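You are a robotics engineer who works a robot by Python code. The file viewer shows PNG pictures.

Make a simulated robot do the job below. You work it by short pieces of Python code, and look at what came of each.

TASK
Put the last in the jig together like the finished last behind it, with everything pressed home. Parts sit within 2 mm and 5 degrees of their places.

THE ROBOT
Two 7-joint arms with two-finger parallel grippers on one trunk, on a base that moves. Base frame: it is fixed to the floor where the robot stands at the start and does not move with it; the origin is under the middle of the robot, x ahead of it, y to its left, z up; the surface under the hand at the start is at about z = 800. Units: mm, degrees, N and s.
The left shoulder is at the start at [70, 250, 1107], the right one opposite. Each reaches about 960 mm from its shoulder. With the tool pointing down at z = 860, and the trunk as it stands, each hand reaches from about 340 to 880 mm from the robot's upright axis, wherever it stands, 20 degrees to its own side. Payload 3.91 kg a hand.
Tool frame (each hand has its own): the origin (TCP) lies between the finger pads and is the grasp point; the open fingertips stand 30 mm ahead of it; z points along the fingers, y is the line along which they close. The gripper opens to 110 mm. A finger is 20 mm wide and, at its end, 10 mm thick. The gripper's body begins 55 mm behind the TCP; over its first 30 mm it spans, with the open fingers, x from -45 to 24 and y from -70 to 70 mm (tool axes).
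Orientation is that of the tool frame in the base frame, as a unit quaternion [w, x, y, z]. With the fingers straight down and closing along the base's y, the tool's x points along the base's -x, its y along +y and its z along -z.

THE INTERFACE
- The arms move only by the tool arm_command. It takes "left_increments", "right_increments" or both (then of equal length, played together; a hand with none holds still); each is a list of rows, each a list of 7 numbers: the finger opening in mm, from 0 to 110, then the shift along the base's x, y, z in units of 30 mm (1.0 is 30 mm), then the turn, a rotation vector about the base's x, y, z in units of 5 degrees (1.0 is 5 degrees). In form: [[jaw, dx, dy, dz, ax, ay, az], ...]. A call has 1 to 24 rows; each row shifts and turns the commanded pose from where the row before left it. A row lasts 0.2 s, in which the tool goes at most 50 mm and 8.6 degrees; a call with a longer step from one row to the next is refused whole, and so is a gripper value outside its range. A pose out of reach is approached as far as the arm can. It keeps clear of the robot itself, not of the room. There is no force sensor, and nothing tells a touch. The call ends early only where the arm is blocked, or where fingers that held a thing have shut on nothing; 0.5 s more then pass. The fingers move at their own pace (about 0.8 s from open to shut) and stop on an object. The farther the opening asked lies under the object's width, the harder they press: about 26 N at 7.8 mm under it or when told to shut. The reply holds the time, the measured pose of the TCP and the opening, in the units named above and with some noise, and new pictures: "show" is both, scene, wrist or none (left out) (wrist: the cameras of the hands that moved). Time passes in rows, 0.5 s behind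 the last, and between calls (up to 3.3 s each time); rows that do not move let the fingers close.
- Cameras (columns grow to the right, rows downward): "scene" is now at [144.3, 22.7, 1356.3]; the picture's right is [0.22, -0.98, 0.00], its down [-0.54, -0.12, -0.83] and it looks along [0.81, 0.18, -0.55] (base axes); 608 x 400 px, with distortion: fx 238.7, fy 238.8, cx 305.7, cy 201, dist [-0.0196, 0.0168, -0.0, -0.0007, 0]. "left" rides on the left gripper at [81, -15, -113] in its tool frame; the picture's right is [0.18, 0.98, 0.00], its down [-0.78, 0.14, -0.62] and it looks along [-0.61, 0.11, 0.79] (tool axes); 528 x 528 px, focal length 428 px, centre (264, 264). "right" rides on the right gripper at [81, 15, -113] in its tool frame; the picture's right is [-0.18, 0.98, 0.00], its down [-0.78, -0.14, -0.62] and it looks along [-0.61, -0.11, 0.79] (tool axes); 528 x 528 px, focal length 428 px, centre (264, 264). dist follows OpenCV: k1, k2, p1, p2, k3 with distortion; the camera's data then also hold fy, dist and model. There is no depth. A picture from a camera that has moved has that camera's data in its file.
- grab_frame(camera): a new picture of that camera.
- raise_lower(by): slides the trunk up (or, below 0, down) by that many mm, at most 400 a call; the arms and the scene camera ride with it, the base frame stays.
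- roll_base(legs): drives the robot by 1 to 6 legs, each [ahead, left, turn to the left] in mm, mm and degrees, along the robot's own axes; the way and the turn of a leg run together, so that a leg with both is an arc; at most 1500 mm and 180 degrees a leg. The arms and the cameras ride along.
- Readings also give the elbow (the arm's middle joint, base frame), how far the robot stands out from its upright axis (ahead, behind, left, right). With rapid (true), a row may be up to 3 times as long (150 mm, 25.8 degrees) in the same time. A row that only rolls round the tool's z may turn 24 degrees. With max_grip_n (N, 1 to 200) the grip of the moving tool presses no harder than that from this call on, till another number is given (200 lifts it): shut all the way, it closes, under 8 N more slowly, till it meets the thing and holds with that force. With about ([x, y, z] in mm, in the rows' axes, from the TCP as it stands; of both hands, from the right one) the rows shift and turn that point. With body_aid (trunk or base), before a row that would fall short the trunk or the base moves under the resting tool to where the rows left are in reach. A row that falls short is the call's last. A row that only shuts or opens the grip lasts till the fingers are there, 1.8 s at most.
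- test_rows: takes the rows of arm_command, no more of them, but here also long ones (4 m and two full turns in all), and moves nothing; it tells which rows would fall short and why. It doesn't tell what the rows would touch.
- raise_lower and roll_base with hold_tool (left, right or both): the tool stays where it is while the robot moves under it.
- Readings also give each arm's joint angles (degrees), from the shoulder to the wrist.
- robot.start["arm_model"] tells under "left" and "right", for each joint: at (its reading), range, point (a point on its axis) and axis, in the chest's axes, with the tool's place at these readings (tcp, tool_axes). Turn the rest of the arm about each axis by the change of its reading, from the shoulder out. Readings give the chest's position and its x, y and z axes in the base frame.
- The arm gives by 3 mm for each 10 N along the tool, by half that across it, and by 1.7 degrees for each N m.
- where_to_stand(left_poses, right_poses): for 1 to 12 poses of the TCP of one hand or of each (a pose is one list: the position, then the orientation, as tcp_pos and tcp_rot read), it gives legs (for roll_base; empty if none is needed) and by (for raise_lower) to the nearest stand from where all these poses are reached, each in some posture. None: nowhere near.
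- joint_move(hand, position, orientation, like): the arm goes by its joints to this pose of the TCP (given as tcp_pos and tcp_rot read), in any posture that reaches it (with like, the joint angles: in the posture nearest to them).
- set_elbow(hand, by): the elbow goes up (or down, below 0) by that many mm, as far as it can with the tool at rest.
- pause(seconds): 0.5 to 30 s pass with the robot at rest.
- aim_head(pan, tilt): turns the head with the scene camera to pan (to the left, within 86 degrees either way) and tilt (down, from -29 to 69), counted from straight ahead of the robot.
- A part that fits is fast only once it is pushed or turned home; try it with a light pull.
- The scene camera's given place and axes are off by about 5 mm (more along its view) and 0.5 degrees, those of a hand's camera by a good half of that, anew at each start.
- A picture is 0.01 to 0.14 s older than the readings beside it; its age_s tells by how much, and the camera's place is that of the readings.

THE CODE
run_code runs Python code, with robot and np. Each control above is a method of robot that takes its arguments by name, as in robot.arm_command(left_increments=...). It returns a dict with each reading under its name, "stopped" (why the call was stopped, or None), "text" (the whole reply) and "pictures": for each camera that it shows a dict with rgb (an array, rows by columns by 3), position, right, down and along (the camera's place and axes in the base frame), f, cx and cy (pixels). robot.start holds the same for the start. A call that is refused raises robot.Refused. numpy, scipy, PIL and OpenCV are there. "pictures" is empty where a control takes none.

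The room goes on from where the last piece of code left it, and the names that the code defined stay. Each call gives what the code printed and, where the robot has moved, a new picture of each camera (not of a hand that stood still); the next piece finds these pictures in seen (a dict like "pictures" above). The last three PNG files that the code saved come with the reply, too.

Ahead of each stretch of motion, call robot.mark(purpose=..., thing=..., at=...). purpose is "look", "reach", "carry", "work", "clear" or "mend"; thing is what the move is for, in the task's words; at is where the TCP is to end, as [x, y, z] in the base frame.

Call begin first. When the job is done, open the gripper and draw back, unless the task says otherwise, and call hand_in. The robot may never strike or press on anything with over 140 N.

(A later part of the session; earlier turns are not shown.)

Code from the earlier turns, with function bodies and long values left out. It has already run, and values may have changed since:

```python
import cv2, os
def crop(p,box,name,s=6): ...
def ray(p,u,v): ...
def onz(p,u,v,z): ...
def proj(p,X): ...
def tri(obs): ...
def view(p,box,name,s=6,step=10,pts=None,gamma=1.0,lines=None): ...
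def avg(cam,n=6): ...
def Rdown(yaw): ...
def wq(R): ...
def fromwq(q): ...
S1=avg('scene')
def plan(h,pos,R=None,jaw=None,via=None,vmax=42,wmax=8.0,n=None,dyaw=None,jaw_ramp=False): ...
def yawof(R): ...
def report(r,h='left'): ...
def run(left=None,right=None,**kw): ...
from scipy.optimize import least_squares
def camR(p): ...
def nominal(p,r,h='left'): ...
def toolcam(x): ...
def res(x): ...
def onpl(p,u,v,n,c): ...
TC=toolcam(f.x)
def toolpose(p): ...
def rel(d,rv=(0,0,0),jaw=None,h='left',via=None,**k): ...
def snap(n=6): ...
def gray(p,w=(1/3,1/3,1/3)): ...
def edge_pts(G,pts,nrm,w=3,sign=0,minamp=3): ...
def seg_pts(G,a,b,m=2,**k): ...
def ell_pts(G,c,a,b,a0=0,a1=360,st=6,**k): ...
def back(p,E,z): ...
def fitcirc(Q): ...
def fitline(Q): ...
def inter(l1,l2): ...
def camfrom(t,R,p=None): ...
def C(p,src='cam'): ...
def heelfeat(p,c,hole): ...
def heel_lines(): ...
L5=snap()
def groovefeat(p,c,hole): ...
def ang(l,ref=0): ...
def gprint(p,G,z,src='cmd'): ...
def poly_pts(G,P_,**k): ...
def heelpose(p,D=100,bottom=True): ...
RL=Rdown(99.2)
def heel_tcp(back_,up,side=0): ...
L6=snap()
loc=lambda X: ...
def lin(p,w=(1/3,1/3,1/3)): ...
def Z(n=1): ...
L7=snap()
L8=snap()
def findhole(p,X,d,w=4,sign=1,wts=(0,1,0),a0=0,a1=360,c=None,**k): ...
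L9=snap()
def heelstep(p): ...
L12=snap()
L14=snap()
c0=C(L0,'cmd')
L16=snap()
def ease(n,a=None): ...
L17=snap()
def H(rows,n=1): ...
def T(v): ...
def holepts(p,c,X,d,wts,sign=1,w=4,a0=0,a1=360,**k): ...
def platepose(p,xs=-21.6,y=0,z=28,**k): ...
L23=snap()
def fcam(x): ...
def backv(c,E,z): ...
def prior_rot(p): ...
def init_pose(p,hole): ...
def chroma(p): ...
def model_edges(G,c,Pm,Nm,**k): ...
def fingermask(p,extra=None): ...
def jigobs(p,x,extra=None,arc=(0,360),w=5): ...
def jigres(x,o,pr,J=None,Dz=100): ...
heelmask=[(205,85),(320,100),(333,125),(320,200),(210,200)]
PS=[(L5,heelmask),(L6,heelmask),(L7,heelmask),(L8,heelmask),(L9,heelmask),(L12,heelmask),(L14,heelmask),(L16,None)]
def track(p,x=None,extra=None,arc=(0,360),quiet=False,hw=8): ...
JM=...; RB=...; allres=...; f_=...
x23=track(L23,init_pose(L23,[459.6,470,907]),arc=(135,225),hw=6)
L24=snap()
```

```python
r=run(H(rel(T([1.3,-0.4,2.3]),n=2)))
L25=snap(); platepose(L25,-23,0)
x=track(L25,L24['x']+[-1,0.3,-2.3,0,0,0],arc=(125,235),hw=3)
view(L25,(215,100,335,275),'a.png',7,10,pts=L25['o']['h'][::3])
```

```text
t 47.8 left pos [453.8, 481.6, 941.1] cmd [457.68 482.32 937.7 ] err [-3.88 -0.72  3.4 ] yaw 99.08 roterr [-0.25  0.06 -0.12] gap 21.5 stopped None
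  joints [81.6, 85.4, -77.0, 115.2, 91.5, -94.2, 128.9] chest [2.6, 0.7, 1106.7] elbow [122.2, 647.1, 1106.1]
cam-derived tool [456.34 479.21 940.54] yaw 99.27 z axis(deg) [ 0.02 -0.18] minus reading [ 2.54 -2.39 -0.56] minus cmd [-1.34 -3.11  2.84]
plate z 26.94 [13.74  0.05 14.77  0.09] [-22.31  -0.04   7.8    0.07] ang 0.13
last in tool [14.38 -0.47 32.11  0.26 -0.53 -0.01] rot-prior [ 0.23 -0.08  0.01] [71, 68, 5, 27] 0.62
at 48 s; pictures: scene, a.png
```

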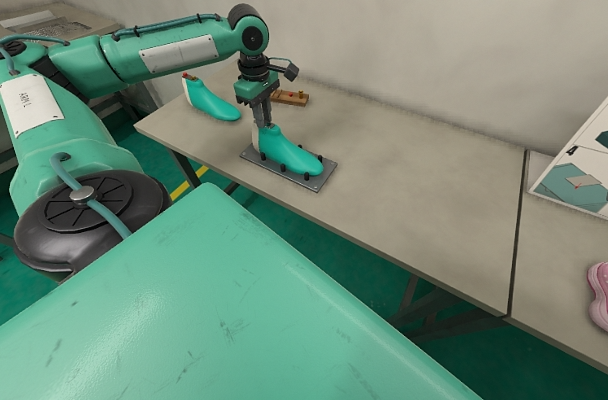

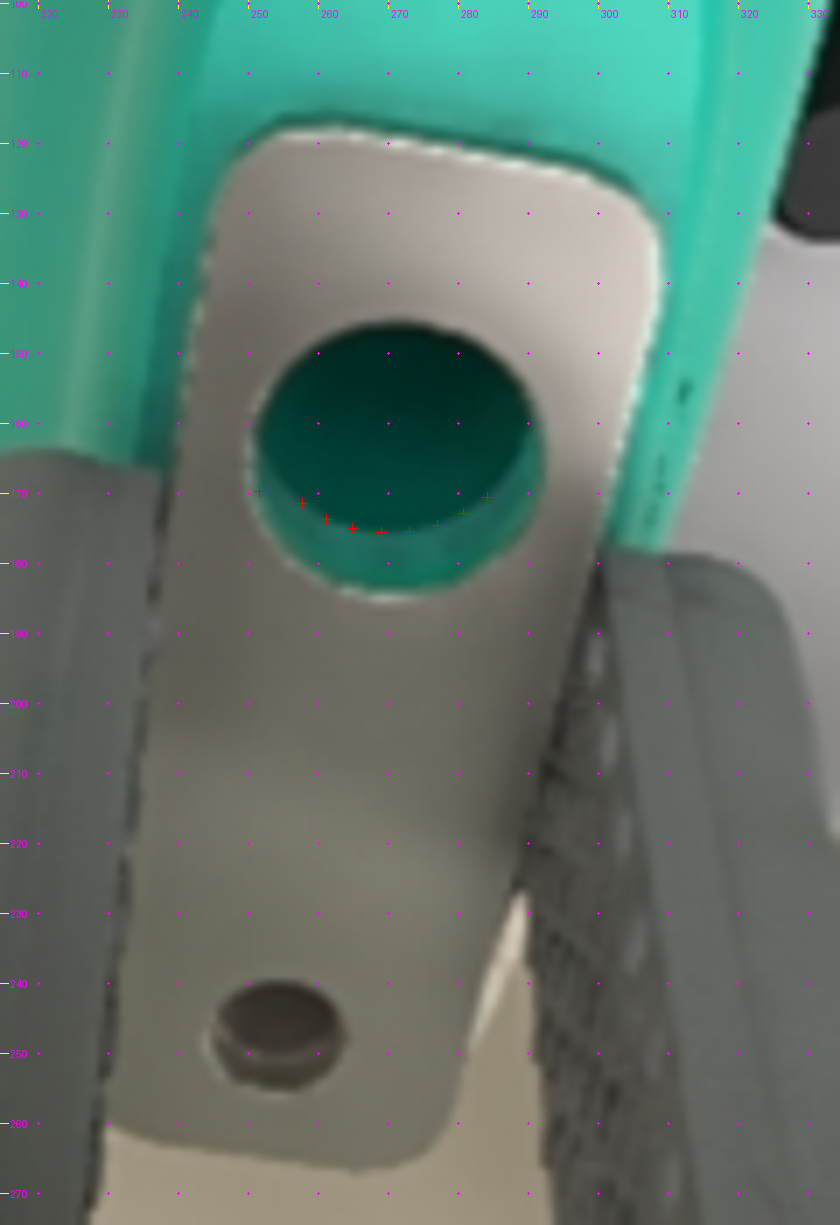

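```python
r=run(H(rel(T([0.5,-0.3,-1.0]),n=1)))
L26=snap(); platepose(L26,-23,0)
x=track(L26,L25['x'],arc=(135,225),hw=3)
view(L26,(215,100,335,275),'a.png',7,10,gamma=0.7)
```

```text
t 48.3 left pos [456.1, 481.1, 941.3] cmd [458.05 481.87 938.7 ] err [-1.95 -0.77  2.6 ] yaw 99.08 roterr [-0.25  0.06 -0.12] gap 21.5 stopped None
  joints [81.6, 85.3, -77.0, 115.1, 91.5, -94.3, 129.0] chest [2.8, 0.7, 1106.6] elbow [122.2, 647.1, 1106.1]
cam-derived tool [457.38 478.36 941.77] yaw 99.15 z axis(deg) [ 0.   -0.24] minus reading [ 1.28 -2.74  0.47] minus cmd [-0.67 -3.52  3.07]
plate z 27.01 [13.7   0.04 14.75  0.1 ] [-22.35  -0.01   7.81   0.09] ang 0.09
last in tool [13.78  0.09 31.94  0.36 -0.51 -0.05] rot-prior [ 0.33 -0.03  0.03] [71, 68, 4, 23] 0.31
at 48 s; pictures: scene, a.png
```

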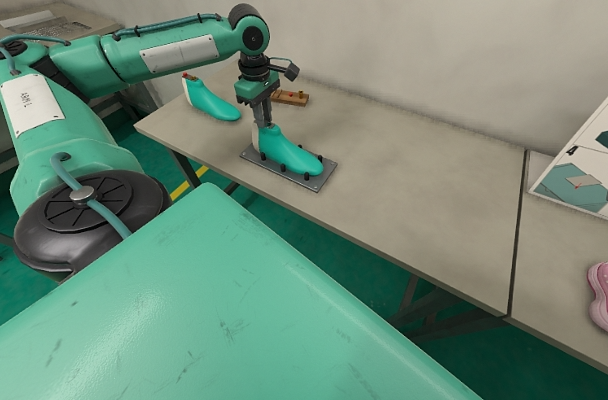

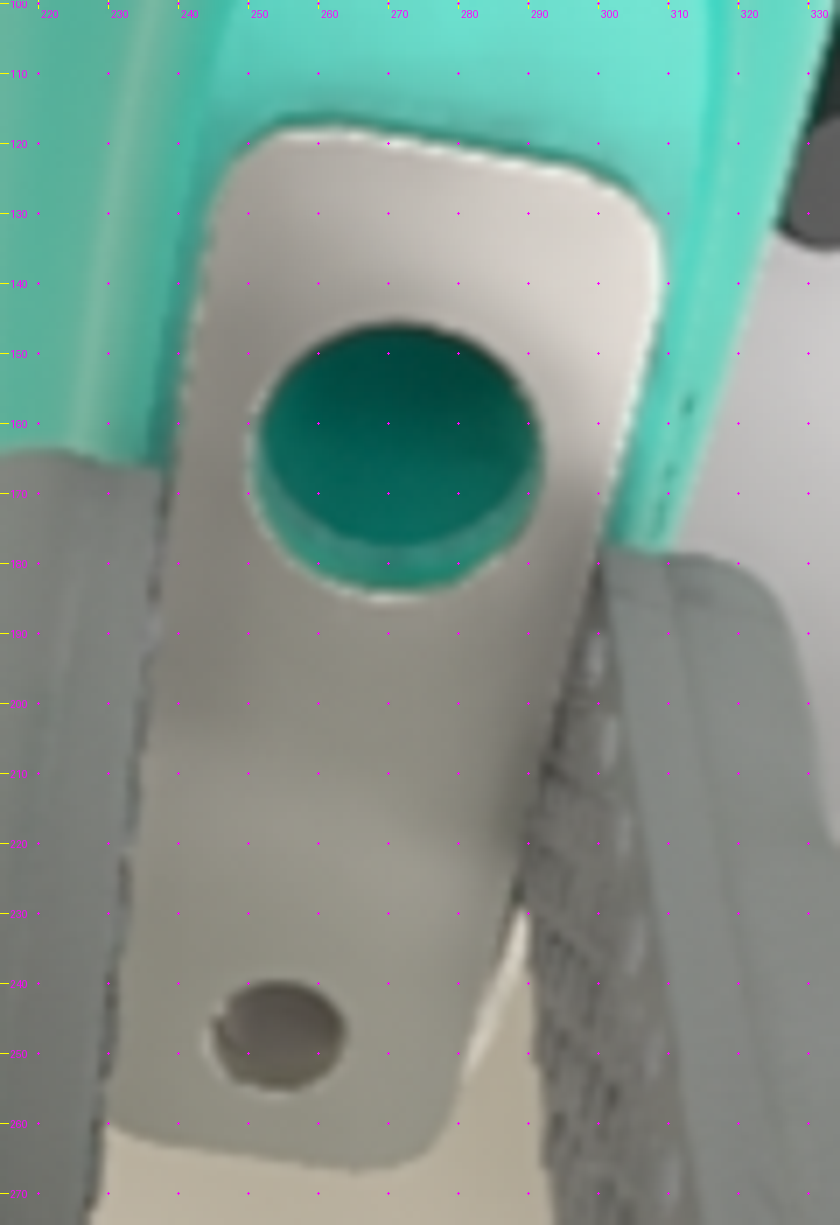

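```python
robot.mark(purpose="clear",thing="plate of the last",at=[458,482,965])
r=run([[36,0,0,0,0,0,0]]+rel([0,0,27],jaw=36,vmax=14))
L27=snap()
x=track(L27,L26['x']+[0,0,25,0,0,0],arc=None,hw=7)
platepose(L27,x[0]-36,x[1],x[2]-3)
view(L27,(215,80,335,255),'a.png',7,10,gamma=0.8)
```

```text
t 50.1 left pos [454.7, 480.9, 968.9] cmd [458.05 481.87 965.7 ] err [-3.35 -0.97  3.2 ] yaw 99.08 roterr [-0.34  0.14 -0.12] gap 36.7 stopped None
  joints [83.4, 84.8, -74.6, 114.8, 93.4, -98.2, 129.3] chest [3.1, 0.9, 1106.6] elbow [123.9, 646.7, 1105.6]
cam-derived tool [457.3  476.32 968.35] yaw 99.18 z axis(deg) [-0.07 -0.2 ] minus reading [ 2.6  -4.58 -0.55] minus cmd [-0.75 -5.56  2.65]
last in tool [12.08 -0.43 59.44  0.11 -0.52  0.02] rot-prior [ 0.   -0.03  0.08] [67, 69, 11, 0] 0.19
plate z 54.57 [12.35 -0.11 14.73  0.08] [-23.7   -0.05   7.81   0.06] ang -0.10
at 50 s; pictures: scene, left, a.png
```

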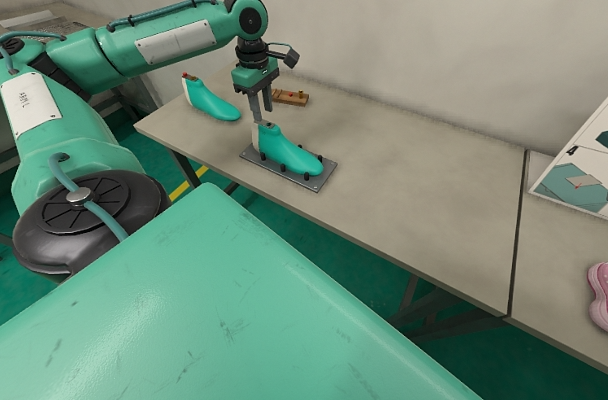

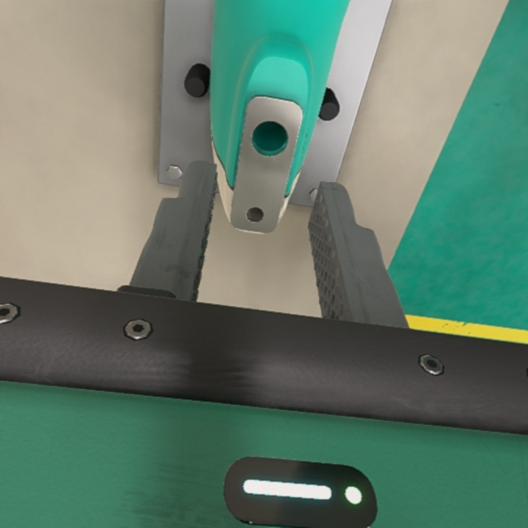

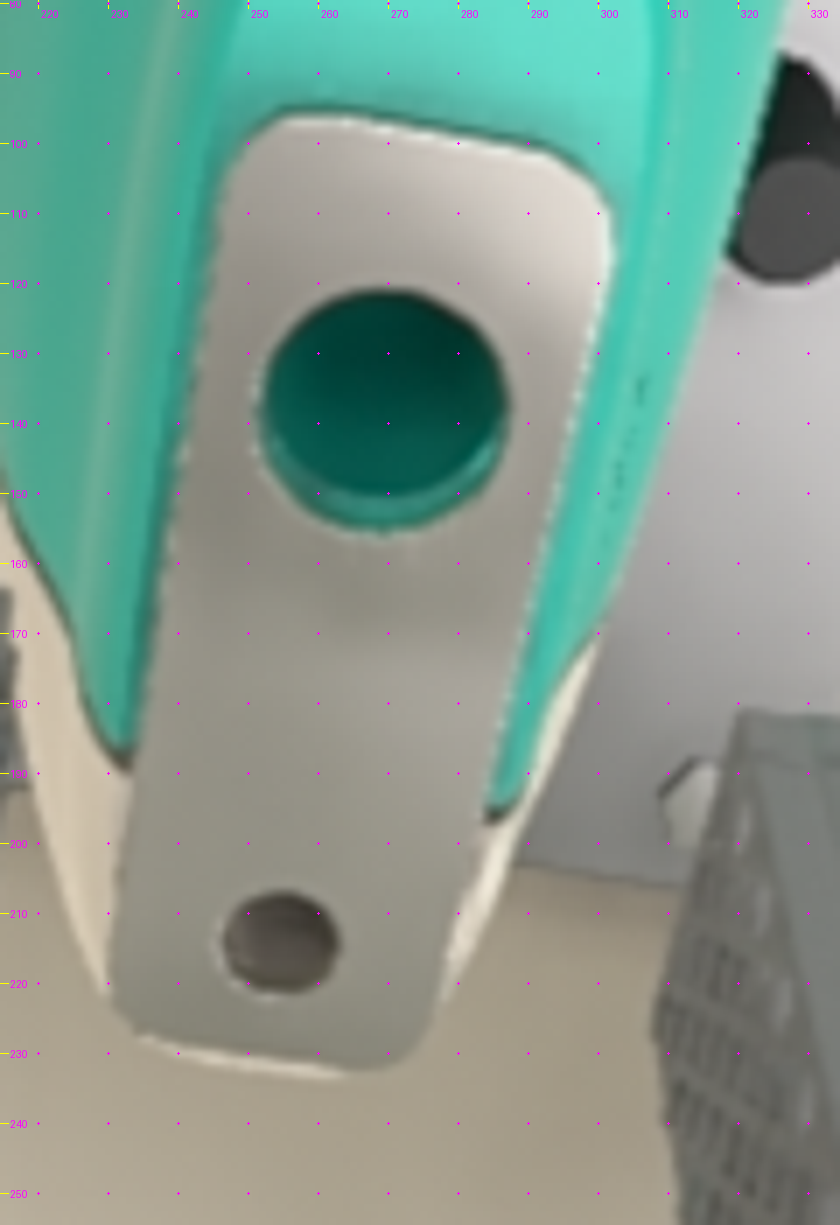

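```python
c17=C(L17,'cmd')
for z in [814,816,818]: print(z,'thimble base',onz(c17,233,267,z),onz(c0,292.6,305.3,z),'pin base',onz(c17,242.7,216,z),onz(c0,325,301,z))
for z in [834,837,840]: print(z,'flange',fitcirc(back(c17,ell_pts(lin(L17,(1,1,-2)),(230.5,291.5),16.2,12.2,sign=-1),z)))
for z in [823,825,827]: print(z,'pin',fitcirc(back(c17,ell_pts(lin(L17,(1,0,0)),(242,223.3),12,10.6,sign=-1),z)))
print(proj(S1,[[729,593,816],[729,593,838],[714,625,825]]))
```

```text
814 thimble base [730.61 588.72 814.  ] [732.   589.69 814.  ] pin base [714.6  623.79 814.  ] [717.84 627.37 814.  ]
816 thimble base [729.84 590.12 816.  ] [730.16 589.16 816.  ] pin base [713.97 624.86 816.  ] [716.07 626.65 816.  ]
818 thimble base [729.06 591.52 818.  ] [728.32 588.64 818.  ] pin base [713.35 625.93 818.  ] [714.31 625.93 818.  ]
834 flange [732.11 585.48  19.64   0.18]
837 flange [730.8  587.85  19.34   0.18]
840 flange [729.5  590.21  19.04   0.18]
823 pin [714.15 623.99  13.54   0.19]
825 pin [713.5  625.1   13.41   0.19]
827 pin [712.85 626.21  13.28   0.19]
[[300.33  97.88]
 [300.21  92.32]
 [291.13  94.27]]
at 50 s; pictures: none, as the robot has not moved
```

```python
robot.mark(purpose="reach",thing="brass thimble of the last",at=[730,589.5,866])
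rows=H(plan('left',[730,589.5,887],R=RL,via=[[560,520,985],[730,589.5,975]],vmax=38))
t=robot.test_rows(left_increments=rows)['text'];print(t)
if t.startswith('every'):
    r=run(rows)
    L28=snap()
    view(L28,(200,80,340,260),'a.png',6,10)
```

```text
every row is in reach
t 53.1 left pos [728.3, 587.0, 887.5] cmd [730.  589.5 887. ] err [-1.7 -2.5  0.5] yaw 99.08 roterr [-0.09  0.07 -0.12] gap 36.7 stopped None
  joints [84.1, 46.5, -80.1, 40.7, 83.2, -90.4, 92.9] chest [4.5, 0.9, 1107.2] elbow [356.6, 524.9, 1083.0]
cam-derived tool [729.98 583.25 887.88] yaw 99.22 z axis(deg) [-0.05 -0.18] minus reading [ 1.68 -3.75  0.38] minus cmd [-0.02 -6.25  0.88]
at 53 s; pictures: scene, left, a.png
```

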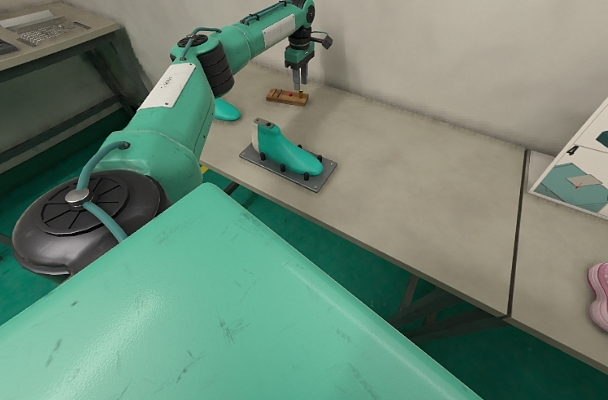

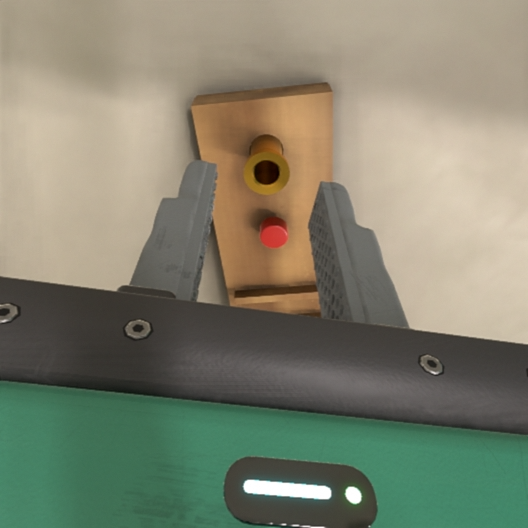

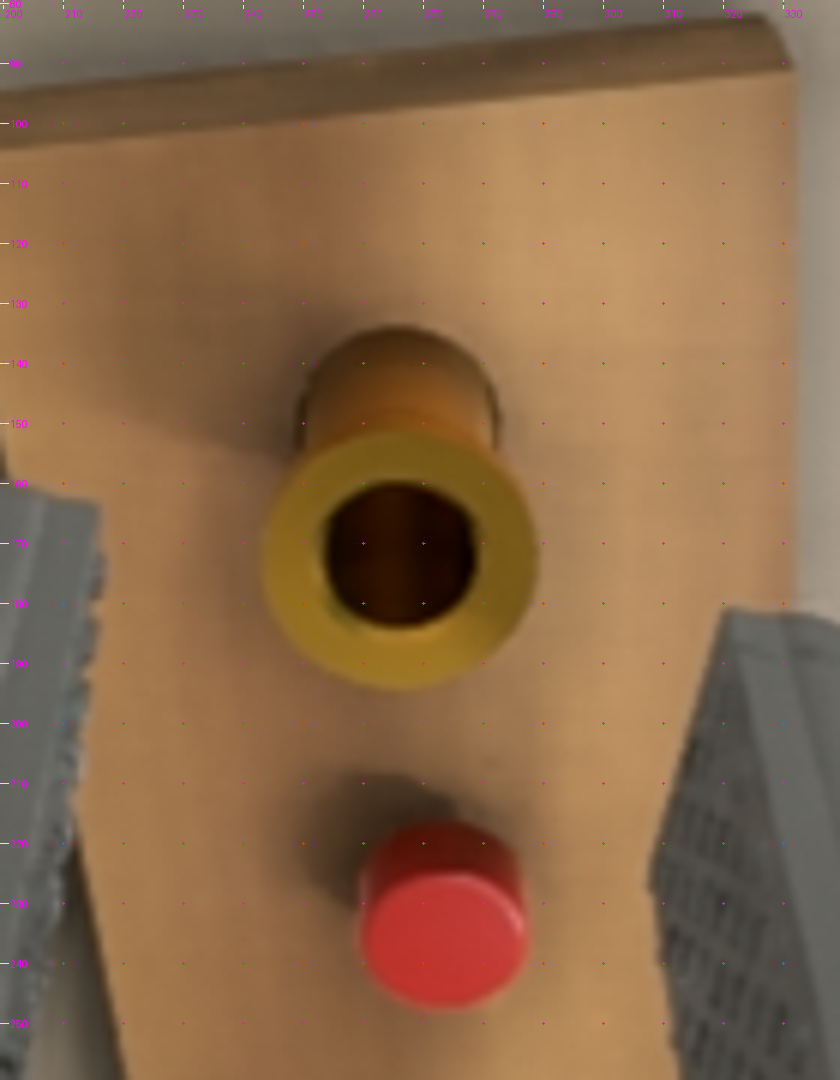

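```python
c28=C(L28,'cmd')
def sat(p):
    a=np.asarray(p['rgb'],float)+3; return 300*a[...,2]/a[...,1]
Ef=ell_pts(sat(L28),(266.2,172.7),23,21.7,-40,220,sign=1); Ef2=ell_pts(lin(L28,(1,-1,0)),(266.2,172.7),23,21.7,225,315,sign=1,minamp=1)
Ef17=ell_pts(lin(L17,(1,1,-2)),(230.5,291.5),16.2,12.2,sign=-1)
Ep=ell_pts(lin(L28,(1,-2,0)),(273.7,236.3),14,11.6,sign=-1); Ep17=ell_pts(lin(L17,(1,-2,0)),(242,223.3),12,10.6,sign=-1)
Eh=ell_pts(lin(L28),(266,150),17.3,16.5,170,370,sign=1,minamp=1); Eh17=ell_pts(lin(L17),(233,267),12.5,9.5,160,380,sign=1,minamp=1)
for nm,a,b,zs in [('flange',np.r_[Ef,Ef2],Ef17,[837,839,841]),('pin',Ep,Ep17,[822,824,826]),('hole',Eh,Eh17,[813,815,817])]:
    for z in zs: print(nm,z,fitcirc(back(c28,a,z)),fitcirc(back(c17,b,z)))
print(tri([(c28,332,91),(c17,183,287.3)]),tri([(c28,191.5,105),(c17,272.3,300)]))
for z in [813,815,817]: print(z,np.linalg.norm(onz(c28,332,91,z)-onz(c28,191.5,105,z)),np.linalg.norm(onz(c17,207,38,z)-onz(c17,336.3,64.3,z)))
view(L28,(235,125,300,205),'a.png',13,5,gamma=0.8)
```

```text
flange 837 [728.98 590.1   18.94   0.23] [730.8  587.85  19.34   0.18]
flange 839 [729.32 589.18  18.7    0.23] [729.93 589.42  19.14   0.18]
flange 841 [729.67 588.26  18.47   0.23] [729.06 591.    18.93   0.17]
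pin 822 [711.11 628.2   13.72   0.18] [714.35 623.51  13.66   0.2 ]
pin 824 [711.63 626.93  13.57   0.18] [713.7  624.62  13.53   0.2 ]
pin 826 [712.14 625.66  13.41   0.17] [713.05 625.74  13.39   0.2 ]
hole 813 [728.81 590.47  15.9    0.07] [731.24 587.49  16.05   0.09]
hole 815 [729.11 589.67  15.72   0.06] [730.47 588.89  15.9    0.09]
hole 817 [729.41 588.86  15.55   0.06] [729.69 590.29  15.75   0.09]
(array([712.36, 556.06, 815.21]), [[-0.9, 0.1], [-0.5, -0.0]]) (array([766.25, 581.11, 815.54]), [[-1.7, 0.3], [-1.0, -0.3]])
813 59.84114731499813 60.31936641298203
815 59.1984488337848 59.75620880137008
817 58.55575035257147 59.19305118975789
at 53 s; pictures: a.png
```

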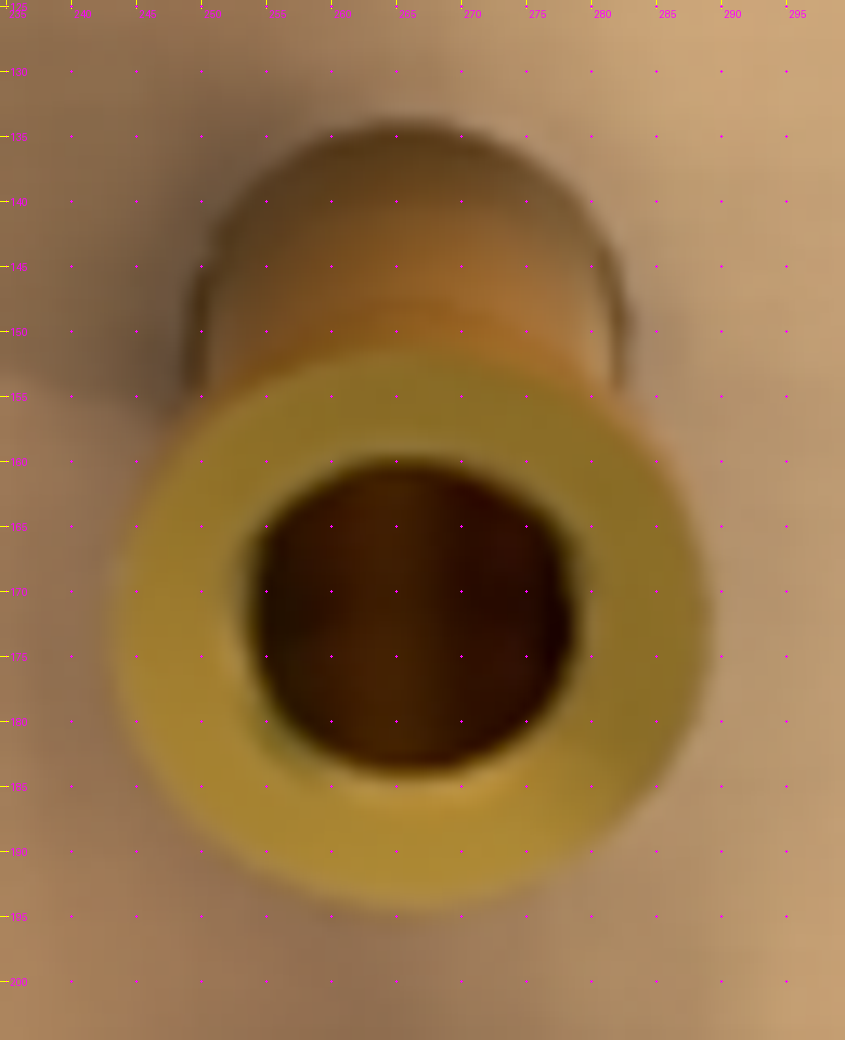

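```python
r=run(H(plan('left',[729.4,589.2,866],R=RL,jaw=28,n=4)))
L29=snap()
def flange(p,x,y,z,D=18.7):
    X=np.array([x,y,z],float)
    for w in (5,2.5):
        t=np.radians(np.arange(50,311,5)); U=np.c_[np.cos(t),np.sin(t),0*t]
        E=model_edges(sat(p),TC,X+U*D/2,U,w=w,sign=1); h=fitcirc(backv(TC,E,z)); X[:2]=h[:2]
    hi,_=holepts(p,TC,X,10,(1,1,0),w=3,minamp=1)
    print('flange at z',z,h,'bore',hi); return h,hi
flange(L28,0,0.6,48); flange(L29,0,0,27)
view(L29,(215,140,325,290),'a.png',7,10)
for p in (L28,L29):
    c=C(p,'cmd'); G=chroma(p)
    A=onz(c28,332,91,816);B=onz(c28,191.5,105,816); d=(B-A)/np.linalg.norm(B-A); nn=np.array([-d[1],d[0],0])
    e1=seg_pts(G,*proj(c,[A+3*nn,A+22*nn]),w=5);e2=seg_pts(G,*proj(c,[B+3*nn,B+18*nn]),w=5)
    print(np.median(back(c,e2,816)@d)-np.median(back(c,e1,816)@d))
```

```text
t 54.5 left pos [727.5, 588.2, 866.3] cmd [729.4 589.2 866. ] err [-1.9 -1.   0.3] yaw 99.17 roterr [-0.17  0.15 -0.03] gap 28.3 stopped None
  joints [82.0, 46.4, -79.6, 40.3, 83.1, -88.7, 92.7] chest [4.6, 0.9, 1107.2] elbow [358.2, 525.9, 1069.2]
cam-derived tool [729.76 583.87 867.35] yaw 99.13 z axis(deg) [-0.02 -0.19] minus reading [ 2.26 -4.33  1.05] minus cmd [ 0.36 -5.33  1.35]
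flange at z 48 [ 0.29  0.64 18.84  0.16] bore [ 0.76  0.62 11.1   0.19]
flange at z 27 [ 0.5  -0.17 18.96  0.22] bore [ 1.07 -0.38 11.29  0.23]
60.4636376581235
60.464224519455
at 55 s; pictures: scene, left, a.png
```

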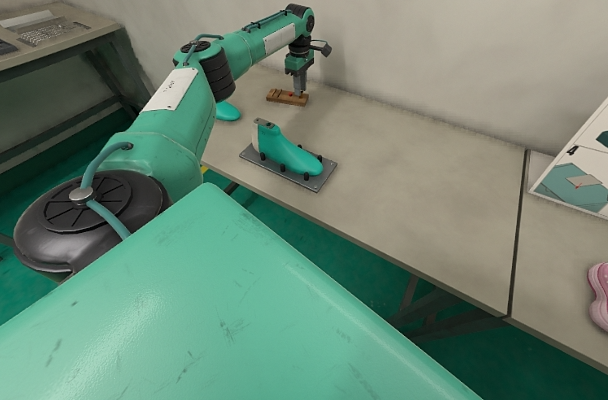

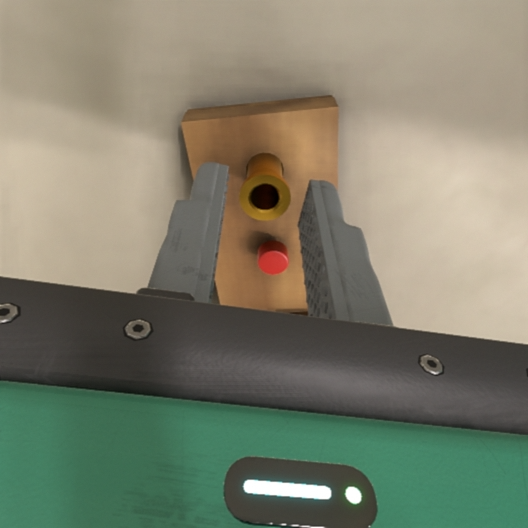

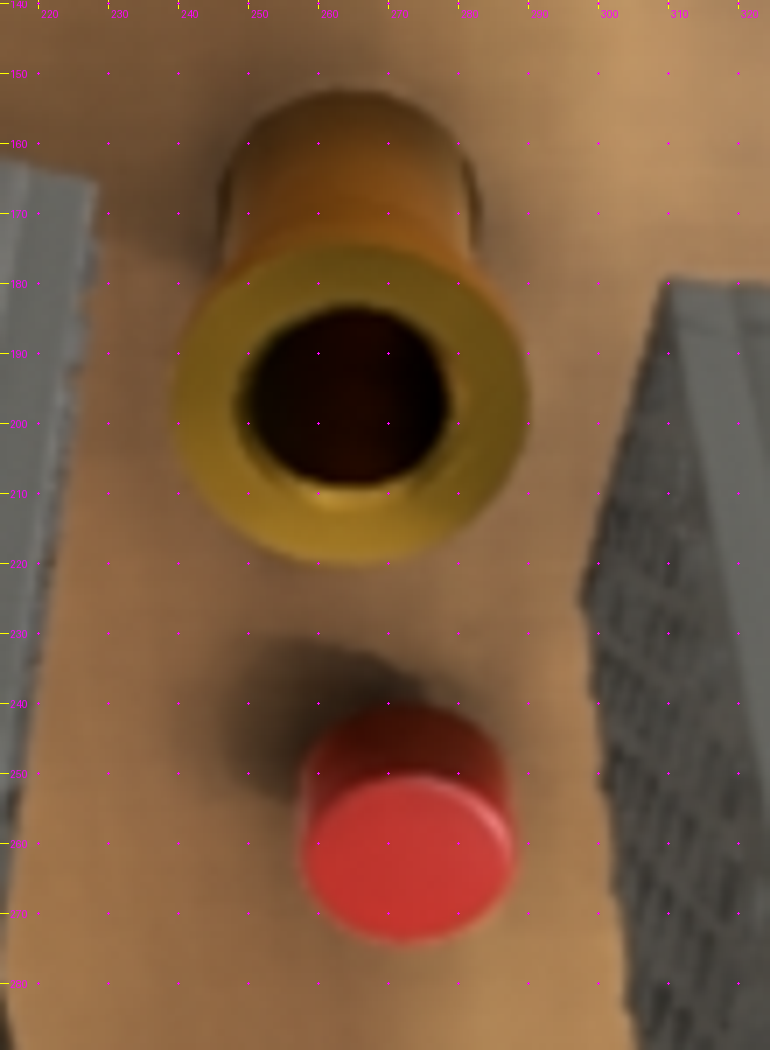

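```python
r=run([[0,0,0,0,0,0,0]],max_grip_n=22)
L30=snap(); flange(L30,0,0,27)
if 15<r['left_finger_gap']<21:
    robot.mark(purpose="carry",thing="brass thimble of the last",at=[460,468.5,941])
    r=run(H(rel([0,0,30],vmax=9)))
    L31=snap(); flange(L31,0,0,27)
    view(L31,(215,120,325,240),'a.png',9,10)
view(L30,(215,120,325,240),'b.png',9,10)
```

```text
t 55.5 left pos [725.7, 588.0, 866.0] cmd [729.4 589.2 866. ] err [-3.7 -1.2  0. ] yaw 99.08 roterr [-0.07 -0.09 -0.12] gap 17.9 stopped None
  joints [82.0, 46.7, -79.6, 40.9, 83.0, -88.5, 92.9] chest [4.6, 0.9, 1107.2] elbow [355.4, 530.8, 1070.7]
cam-derived tool [728.41 585.19 867.08] yaw 99.19 z axis(deg) [ 0.2  -0.01] minus reading [ 2.71 -2.81  1.08] minus cmd [-0.99 -4.01  1.08]
flange at z 27 [ 0.26 -0.17 18.59  0.39] bore [ 0.85 -0.36 11.22  0.25]
t 56.7 left pos [727.4, 587.7, 896.8] cmd [729.4 589.2 896. ] err [-2.  -1.5  0.8] yaw 99.08 roterr [-0.07 -0.09 -0.12] gap 17.9 stopped None
  joints [85.5, 47.0, -81.7, 41.3, 84.2, -90.6, 93.2] chest [4.5, 0.9, 1107.2] elbow [356.4, 528.9, 1090.0]
cam-derived tool [729.73 584.41 897.47] yaw 99.12 z axis(deg) [ 0.21 -0.01] minus reading [ 2.33 -3.29  0.67] minus cmd [ 0.33 -4.79  1.47]
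flange at z 27 [ 0.17 -0.16 18.6   0.38] bore [ 0.83 -0.39 11.26  0.25]
at 57 s; pictures: scene, left, a.png, b.png
```

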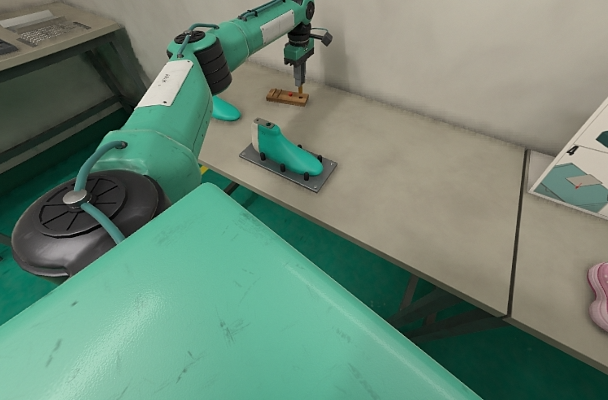

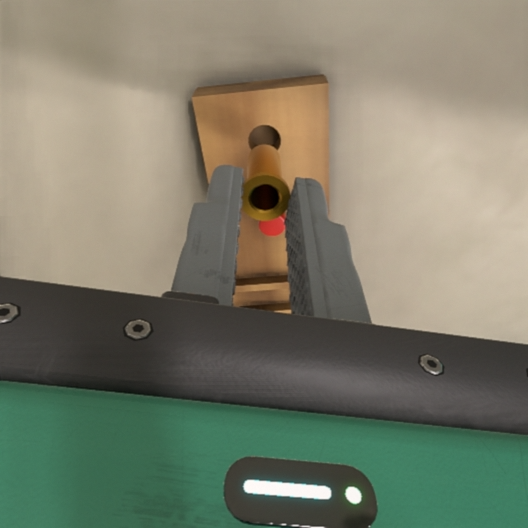

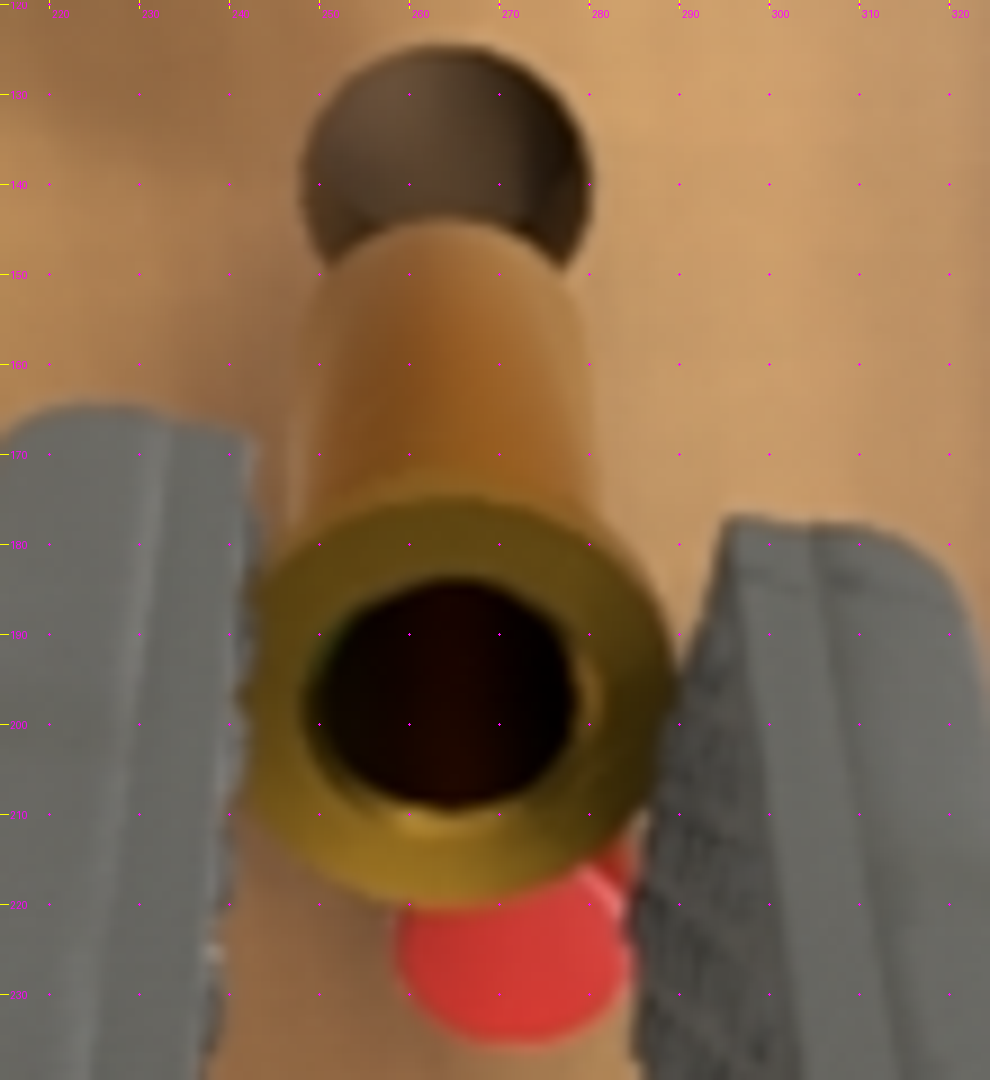

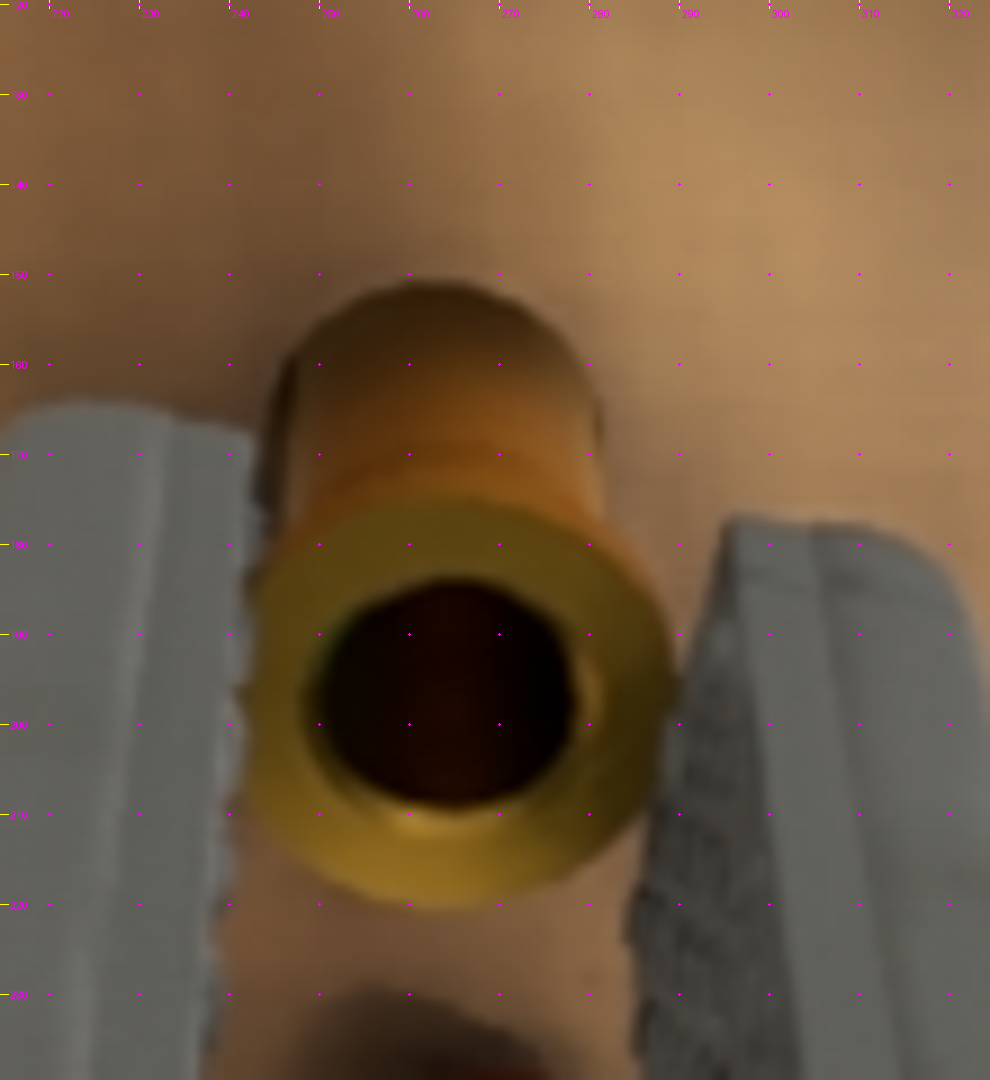

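```python
print(onpl(TC,264,143.5,[1,0,0],7.2))
rows=H(plan('left',[459.8,469.2,988],R=RL,via=[[725,588,1010],[490,482,1030]],vmax=36))
r=run(rows)
L32=snap(); flange(L32,0,0,27)
x=track(L32,init_pose(L32,[459.8,469,908]),arc=None,hw=8)
view(L32,(215,95,325,230),'a.png',8,10)
```

```text
[ 7.2  -1.4  61.32]
t 59.8 left pos [456.0, 466.3, 991.5] cmd [459.8 469.2 988. ] err [-3.8 -2.9  3.5] yaw 99.24 roterr [-0.09  0.07  0.04] gap 17.9 stopped None
  joints [87.5, 83.1, -74.9, 115.3, 95.2, -101.4, 131.9] chest [3.3, 1.5, 1105.9] elbow [138.2, 646.1, 1105.8]
cam-derived tool [459.2  463.49 991.65] yaw 99.16 z axis(deg) [ 0.02 -0.02] minus reading [ 3.2  -2.81  0.15] minus cmd [-0.6  -5.71  3.65]
flange at z 27 [ 0.46 -0.19 18.56  0.3 ] bore [ 0.81 -0.41 11.27  0.24]
last in tool [-1.48 -1.4  83.08 -0.   -0.28 -0.  ] rot-prior [ 0.    0.01 -0.01] [77, 74, 9, 0] 0.16
at 60 s; pictures: scene, left, a.png
```

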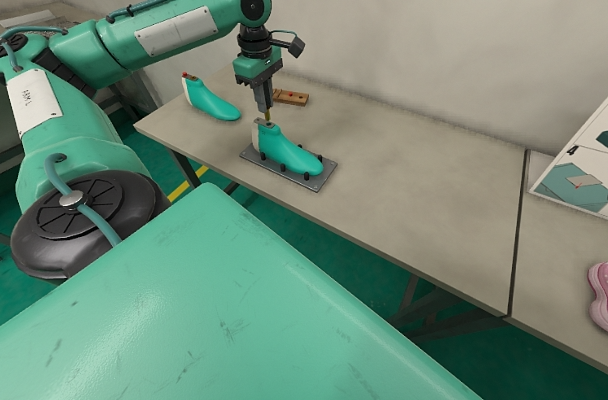

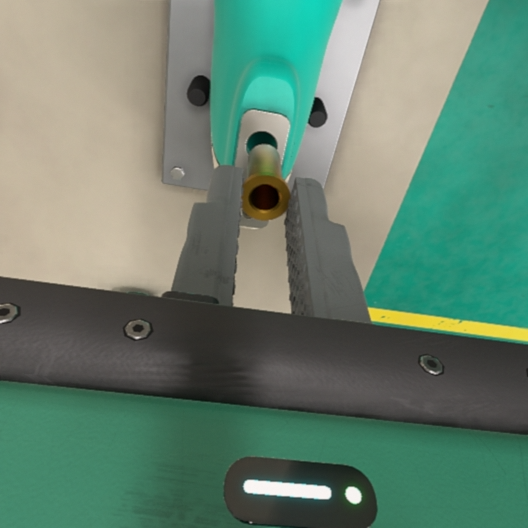

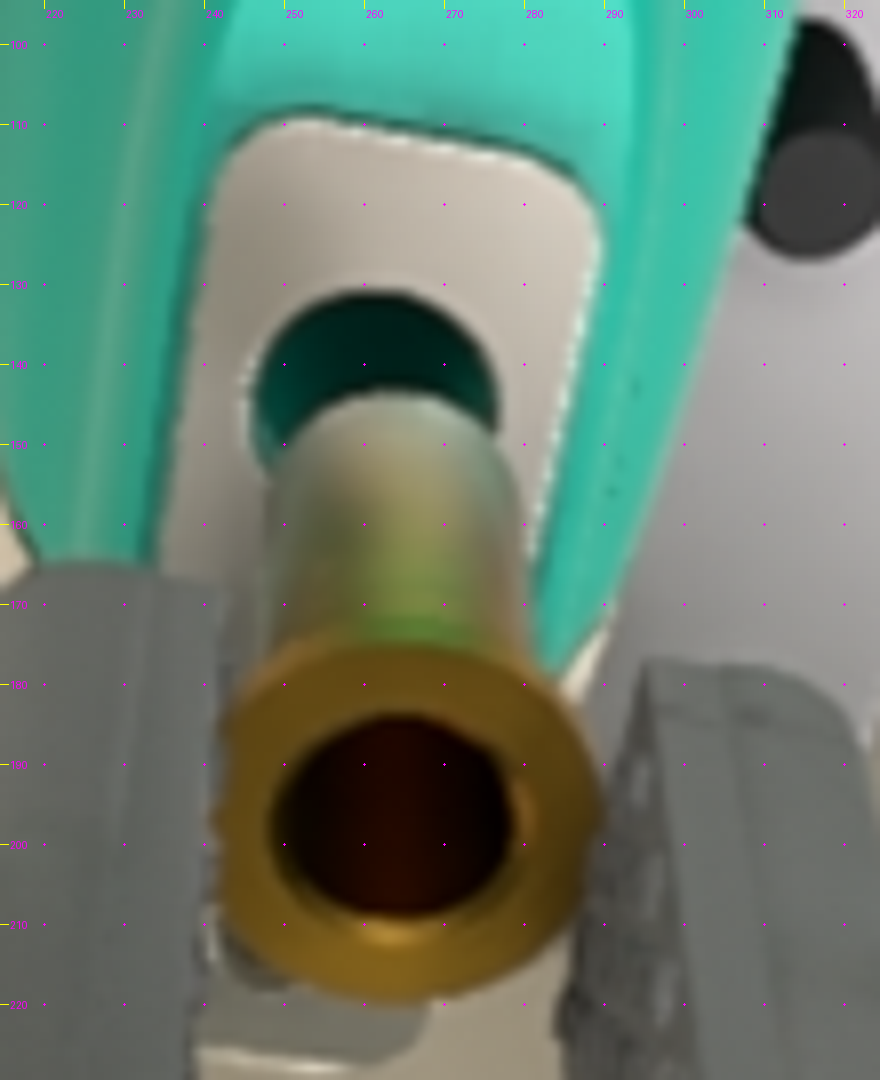

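```python
def arcfit(p,X,D,G,a0,a1,sign,w=3,**k):
    X=np.array(X,float)
    for ww in (w,2):
        t=np.radians(np.arange(a0,a1+1,4)); U=np.c_[np.cos(t),np.sin(t),0*t]
        E=model_edges(G,TC,X+U*D/2,U,w=ww,sign=sign,**k); Q=backv(TC,E,X[2])
        f_=least_squares(lambda c:np.linalg.norm(Q[:,:2]-c,axis=1)-D/2,X[:2],loss='soft_l1',f_scale=.1); X[:2]=f_.x
    return X,fitcirc(Q),len(E)
print('thimble end',arcfit(L32,[0.3,-0.3,61.3],13.8,lin(L32,(1,0,0)),-40,55,-1),arcfit(L31,[0.3,-0.3,61.3],13.8,lin(L31,(1,0,0)),-40,55,-1))
G=lin(L31,(1,-1.2,0))
print('plate hole',arcfit(L32,[-1.3,-1.2,78.7],14.75,lin(L32,(1,0,0)),-90,100,1))
print('rack hole L30',arcfit(L30,[0.3,-0.6,50],15.5,lin(L30,(1,0,0)),-85,95,1,minamp=1),'L29',arcfit(L29,[0.3,-0.2,50],15.5,lin(L29,(1,0,0)),-85,95,1,minamp=1),'L31',arcfit(L31,[0.3,-0.2,80],15.5,lin(L31,(1,0,0)),-100,110,1,minamp=1))
def cyl(x,y,z0,z1,D):
    t=np.linspace(0,2*np.pi,60); a=np.arctan2(TC['position'][1]-y,TC['position'][0]-x); b=np.arccos(D/2/np.hypot(*(TC['position'][:2]-[x,y])))
    return [proj(TC,np.c_[x+D/2*np.cos(t),y+D/2*np.sin(t),0*t+z1])]+[proj(TC,[(x+D/2*np.cos(a+s*b),y+D/2*np.sin(a+s*b),z) for z in (z0,z1)]) for s in (-1,1)]
TL=cyl(0.35,-0.3,30,61.3,13.8)+cyl(0.35,-0.2,27,27,18.8)
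view(L31,(230,120,300,230),'a.png',9,10,lines=TL)
view(L32,(230,120,300,230),'b.png',9,10,lines=TL)
```

```text
thimble end (array([ 0.18, -0.28, 61.3 ]), array([-0.18, -0.27, 14.47,  0.04]), 20) (array([ 0.15, -0.17, 61.3 ]), array([-0.02, -0.17, 14.11,  0.03]), 21)
plate hole (array([-1.15, -1.06, 78.7 ]), array([-1.22, -1.06, 14.85,  0.07]), 48)
rack hole L30 (array([ 1.13, -0.83, 50.  ]), array([ 1.02, -0.82, 15.68,  0.06]), 43) L29 (array([ 0.65, -0.05, 50.  ]), array([ 0.44, -0.05, 15.84,  0.07]), 46) L31 (array([ 0.95, -0.19, 80.  ]), array([ 1.05, -0.18, 15.32,  0.03]), 53)
at 60 s; pictures: a.png, b.png
```

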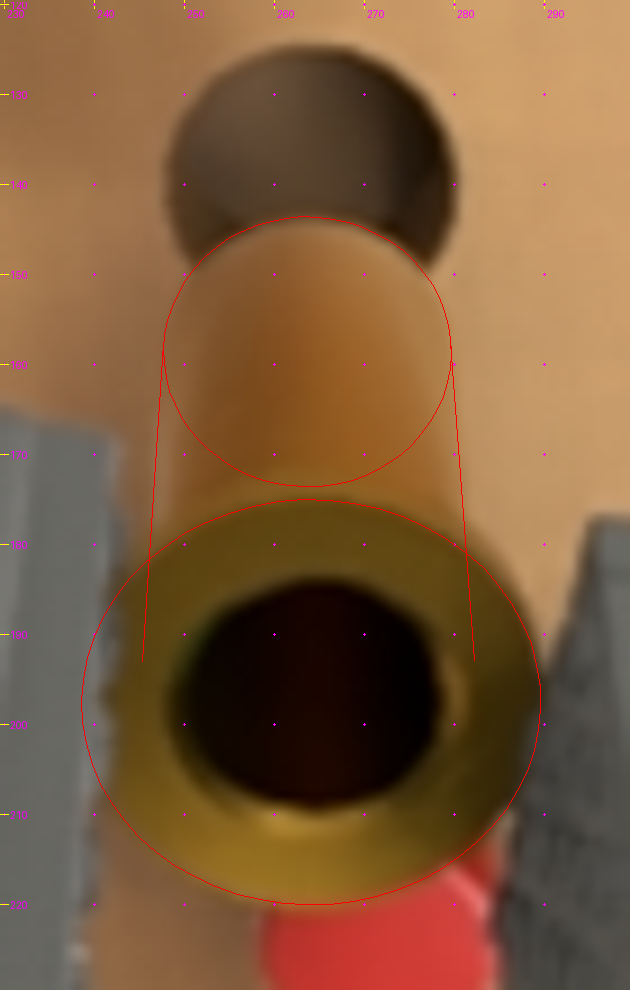

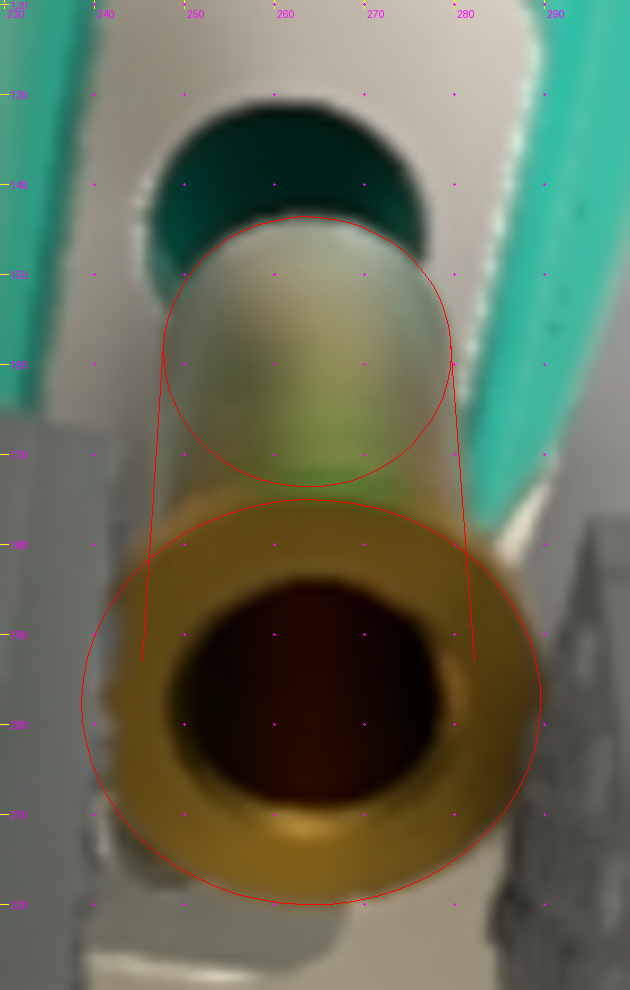

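```python
r=run(H(rel(T([-1.0,-0.9,13.5]),n=4)))
L33=snap()
x=track(L33,L32['x']+[1,1,-13.5,0,0,0],arc=None,hw=7)
print('plate hole',arcfit(L33,[x[0]+.3,x[1]+.3,x[2]-4.4],14.75,lin(L33,(1,0,0)),-50,60,1))
view(L33,(230,110,300,190),'b.png',13,10)
```

```text
t 61.1 left pos [457.5, 470.4, 976.9] cmd [460.53 470.33 974.5 ] err [-3.03  0.07  2.4 ] yaw 99.24 roterr [-0.09  0.07  0.04] gap 17.9 stopped None
  joints [85.8, 83.6, -75.7, 115.3, 94.0, -99.3, 131.2] chest [3.3, 1.5, 1105.9] elbow [135.8, 647.5, 1102.5]
cam-derived tool [459.73 466.73 976.09] yaw 99.20 z axis(deg) [ 0.01 -0.14] minus reading [ 2.23 -3.67 -0.81] minus cmd [-0.8  -3.6   1.59]
last in tool [ 1.28  0.12 67.12  0.01 -0.37  0.04] rot-prior [ 0.   -0.02  0.01] [77, 73, 6, 0] 0.16
plate hole (array([ 1.32,  0.37, 62.72]), array([ 1.06,  0.35, 15.2 ,  0.03]), 28)
at 61 s; pictures: scene, left, b.png
```

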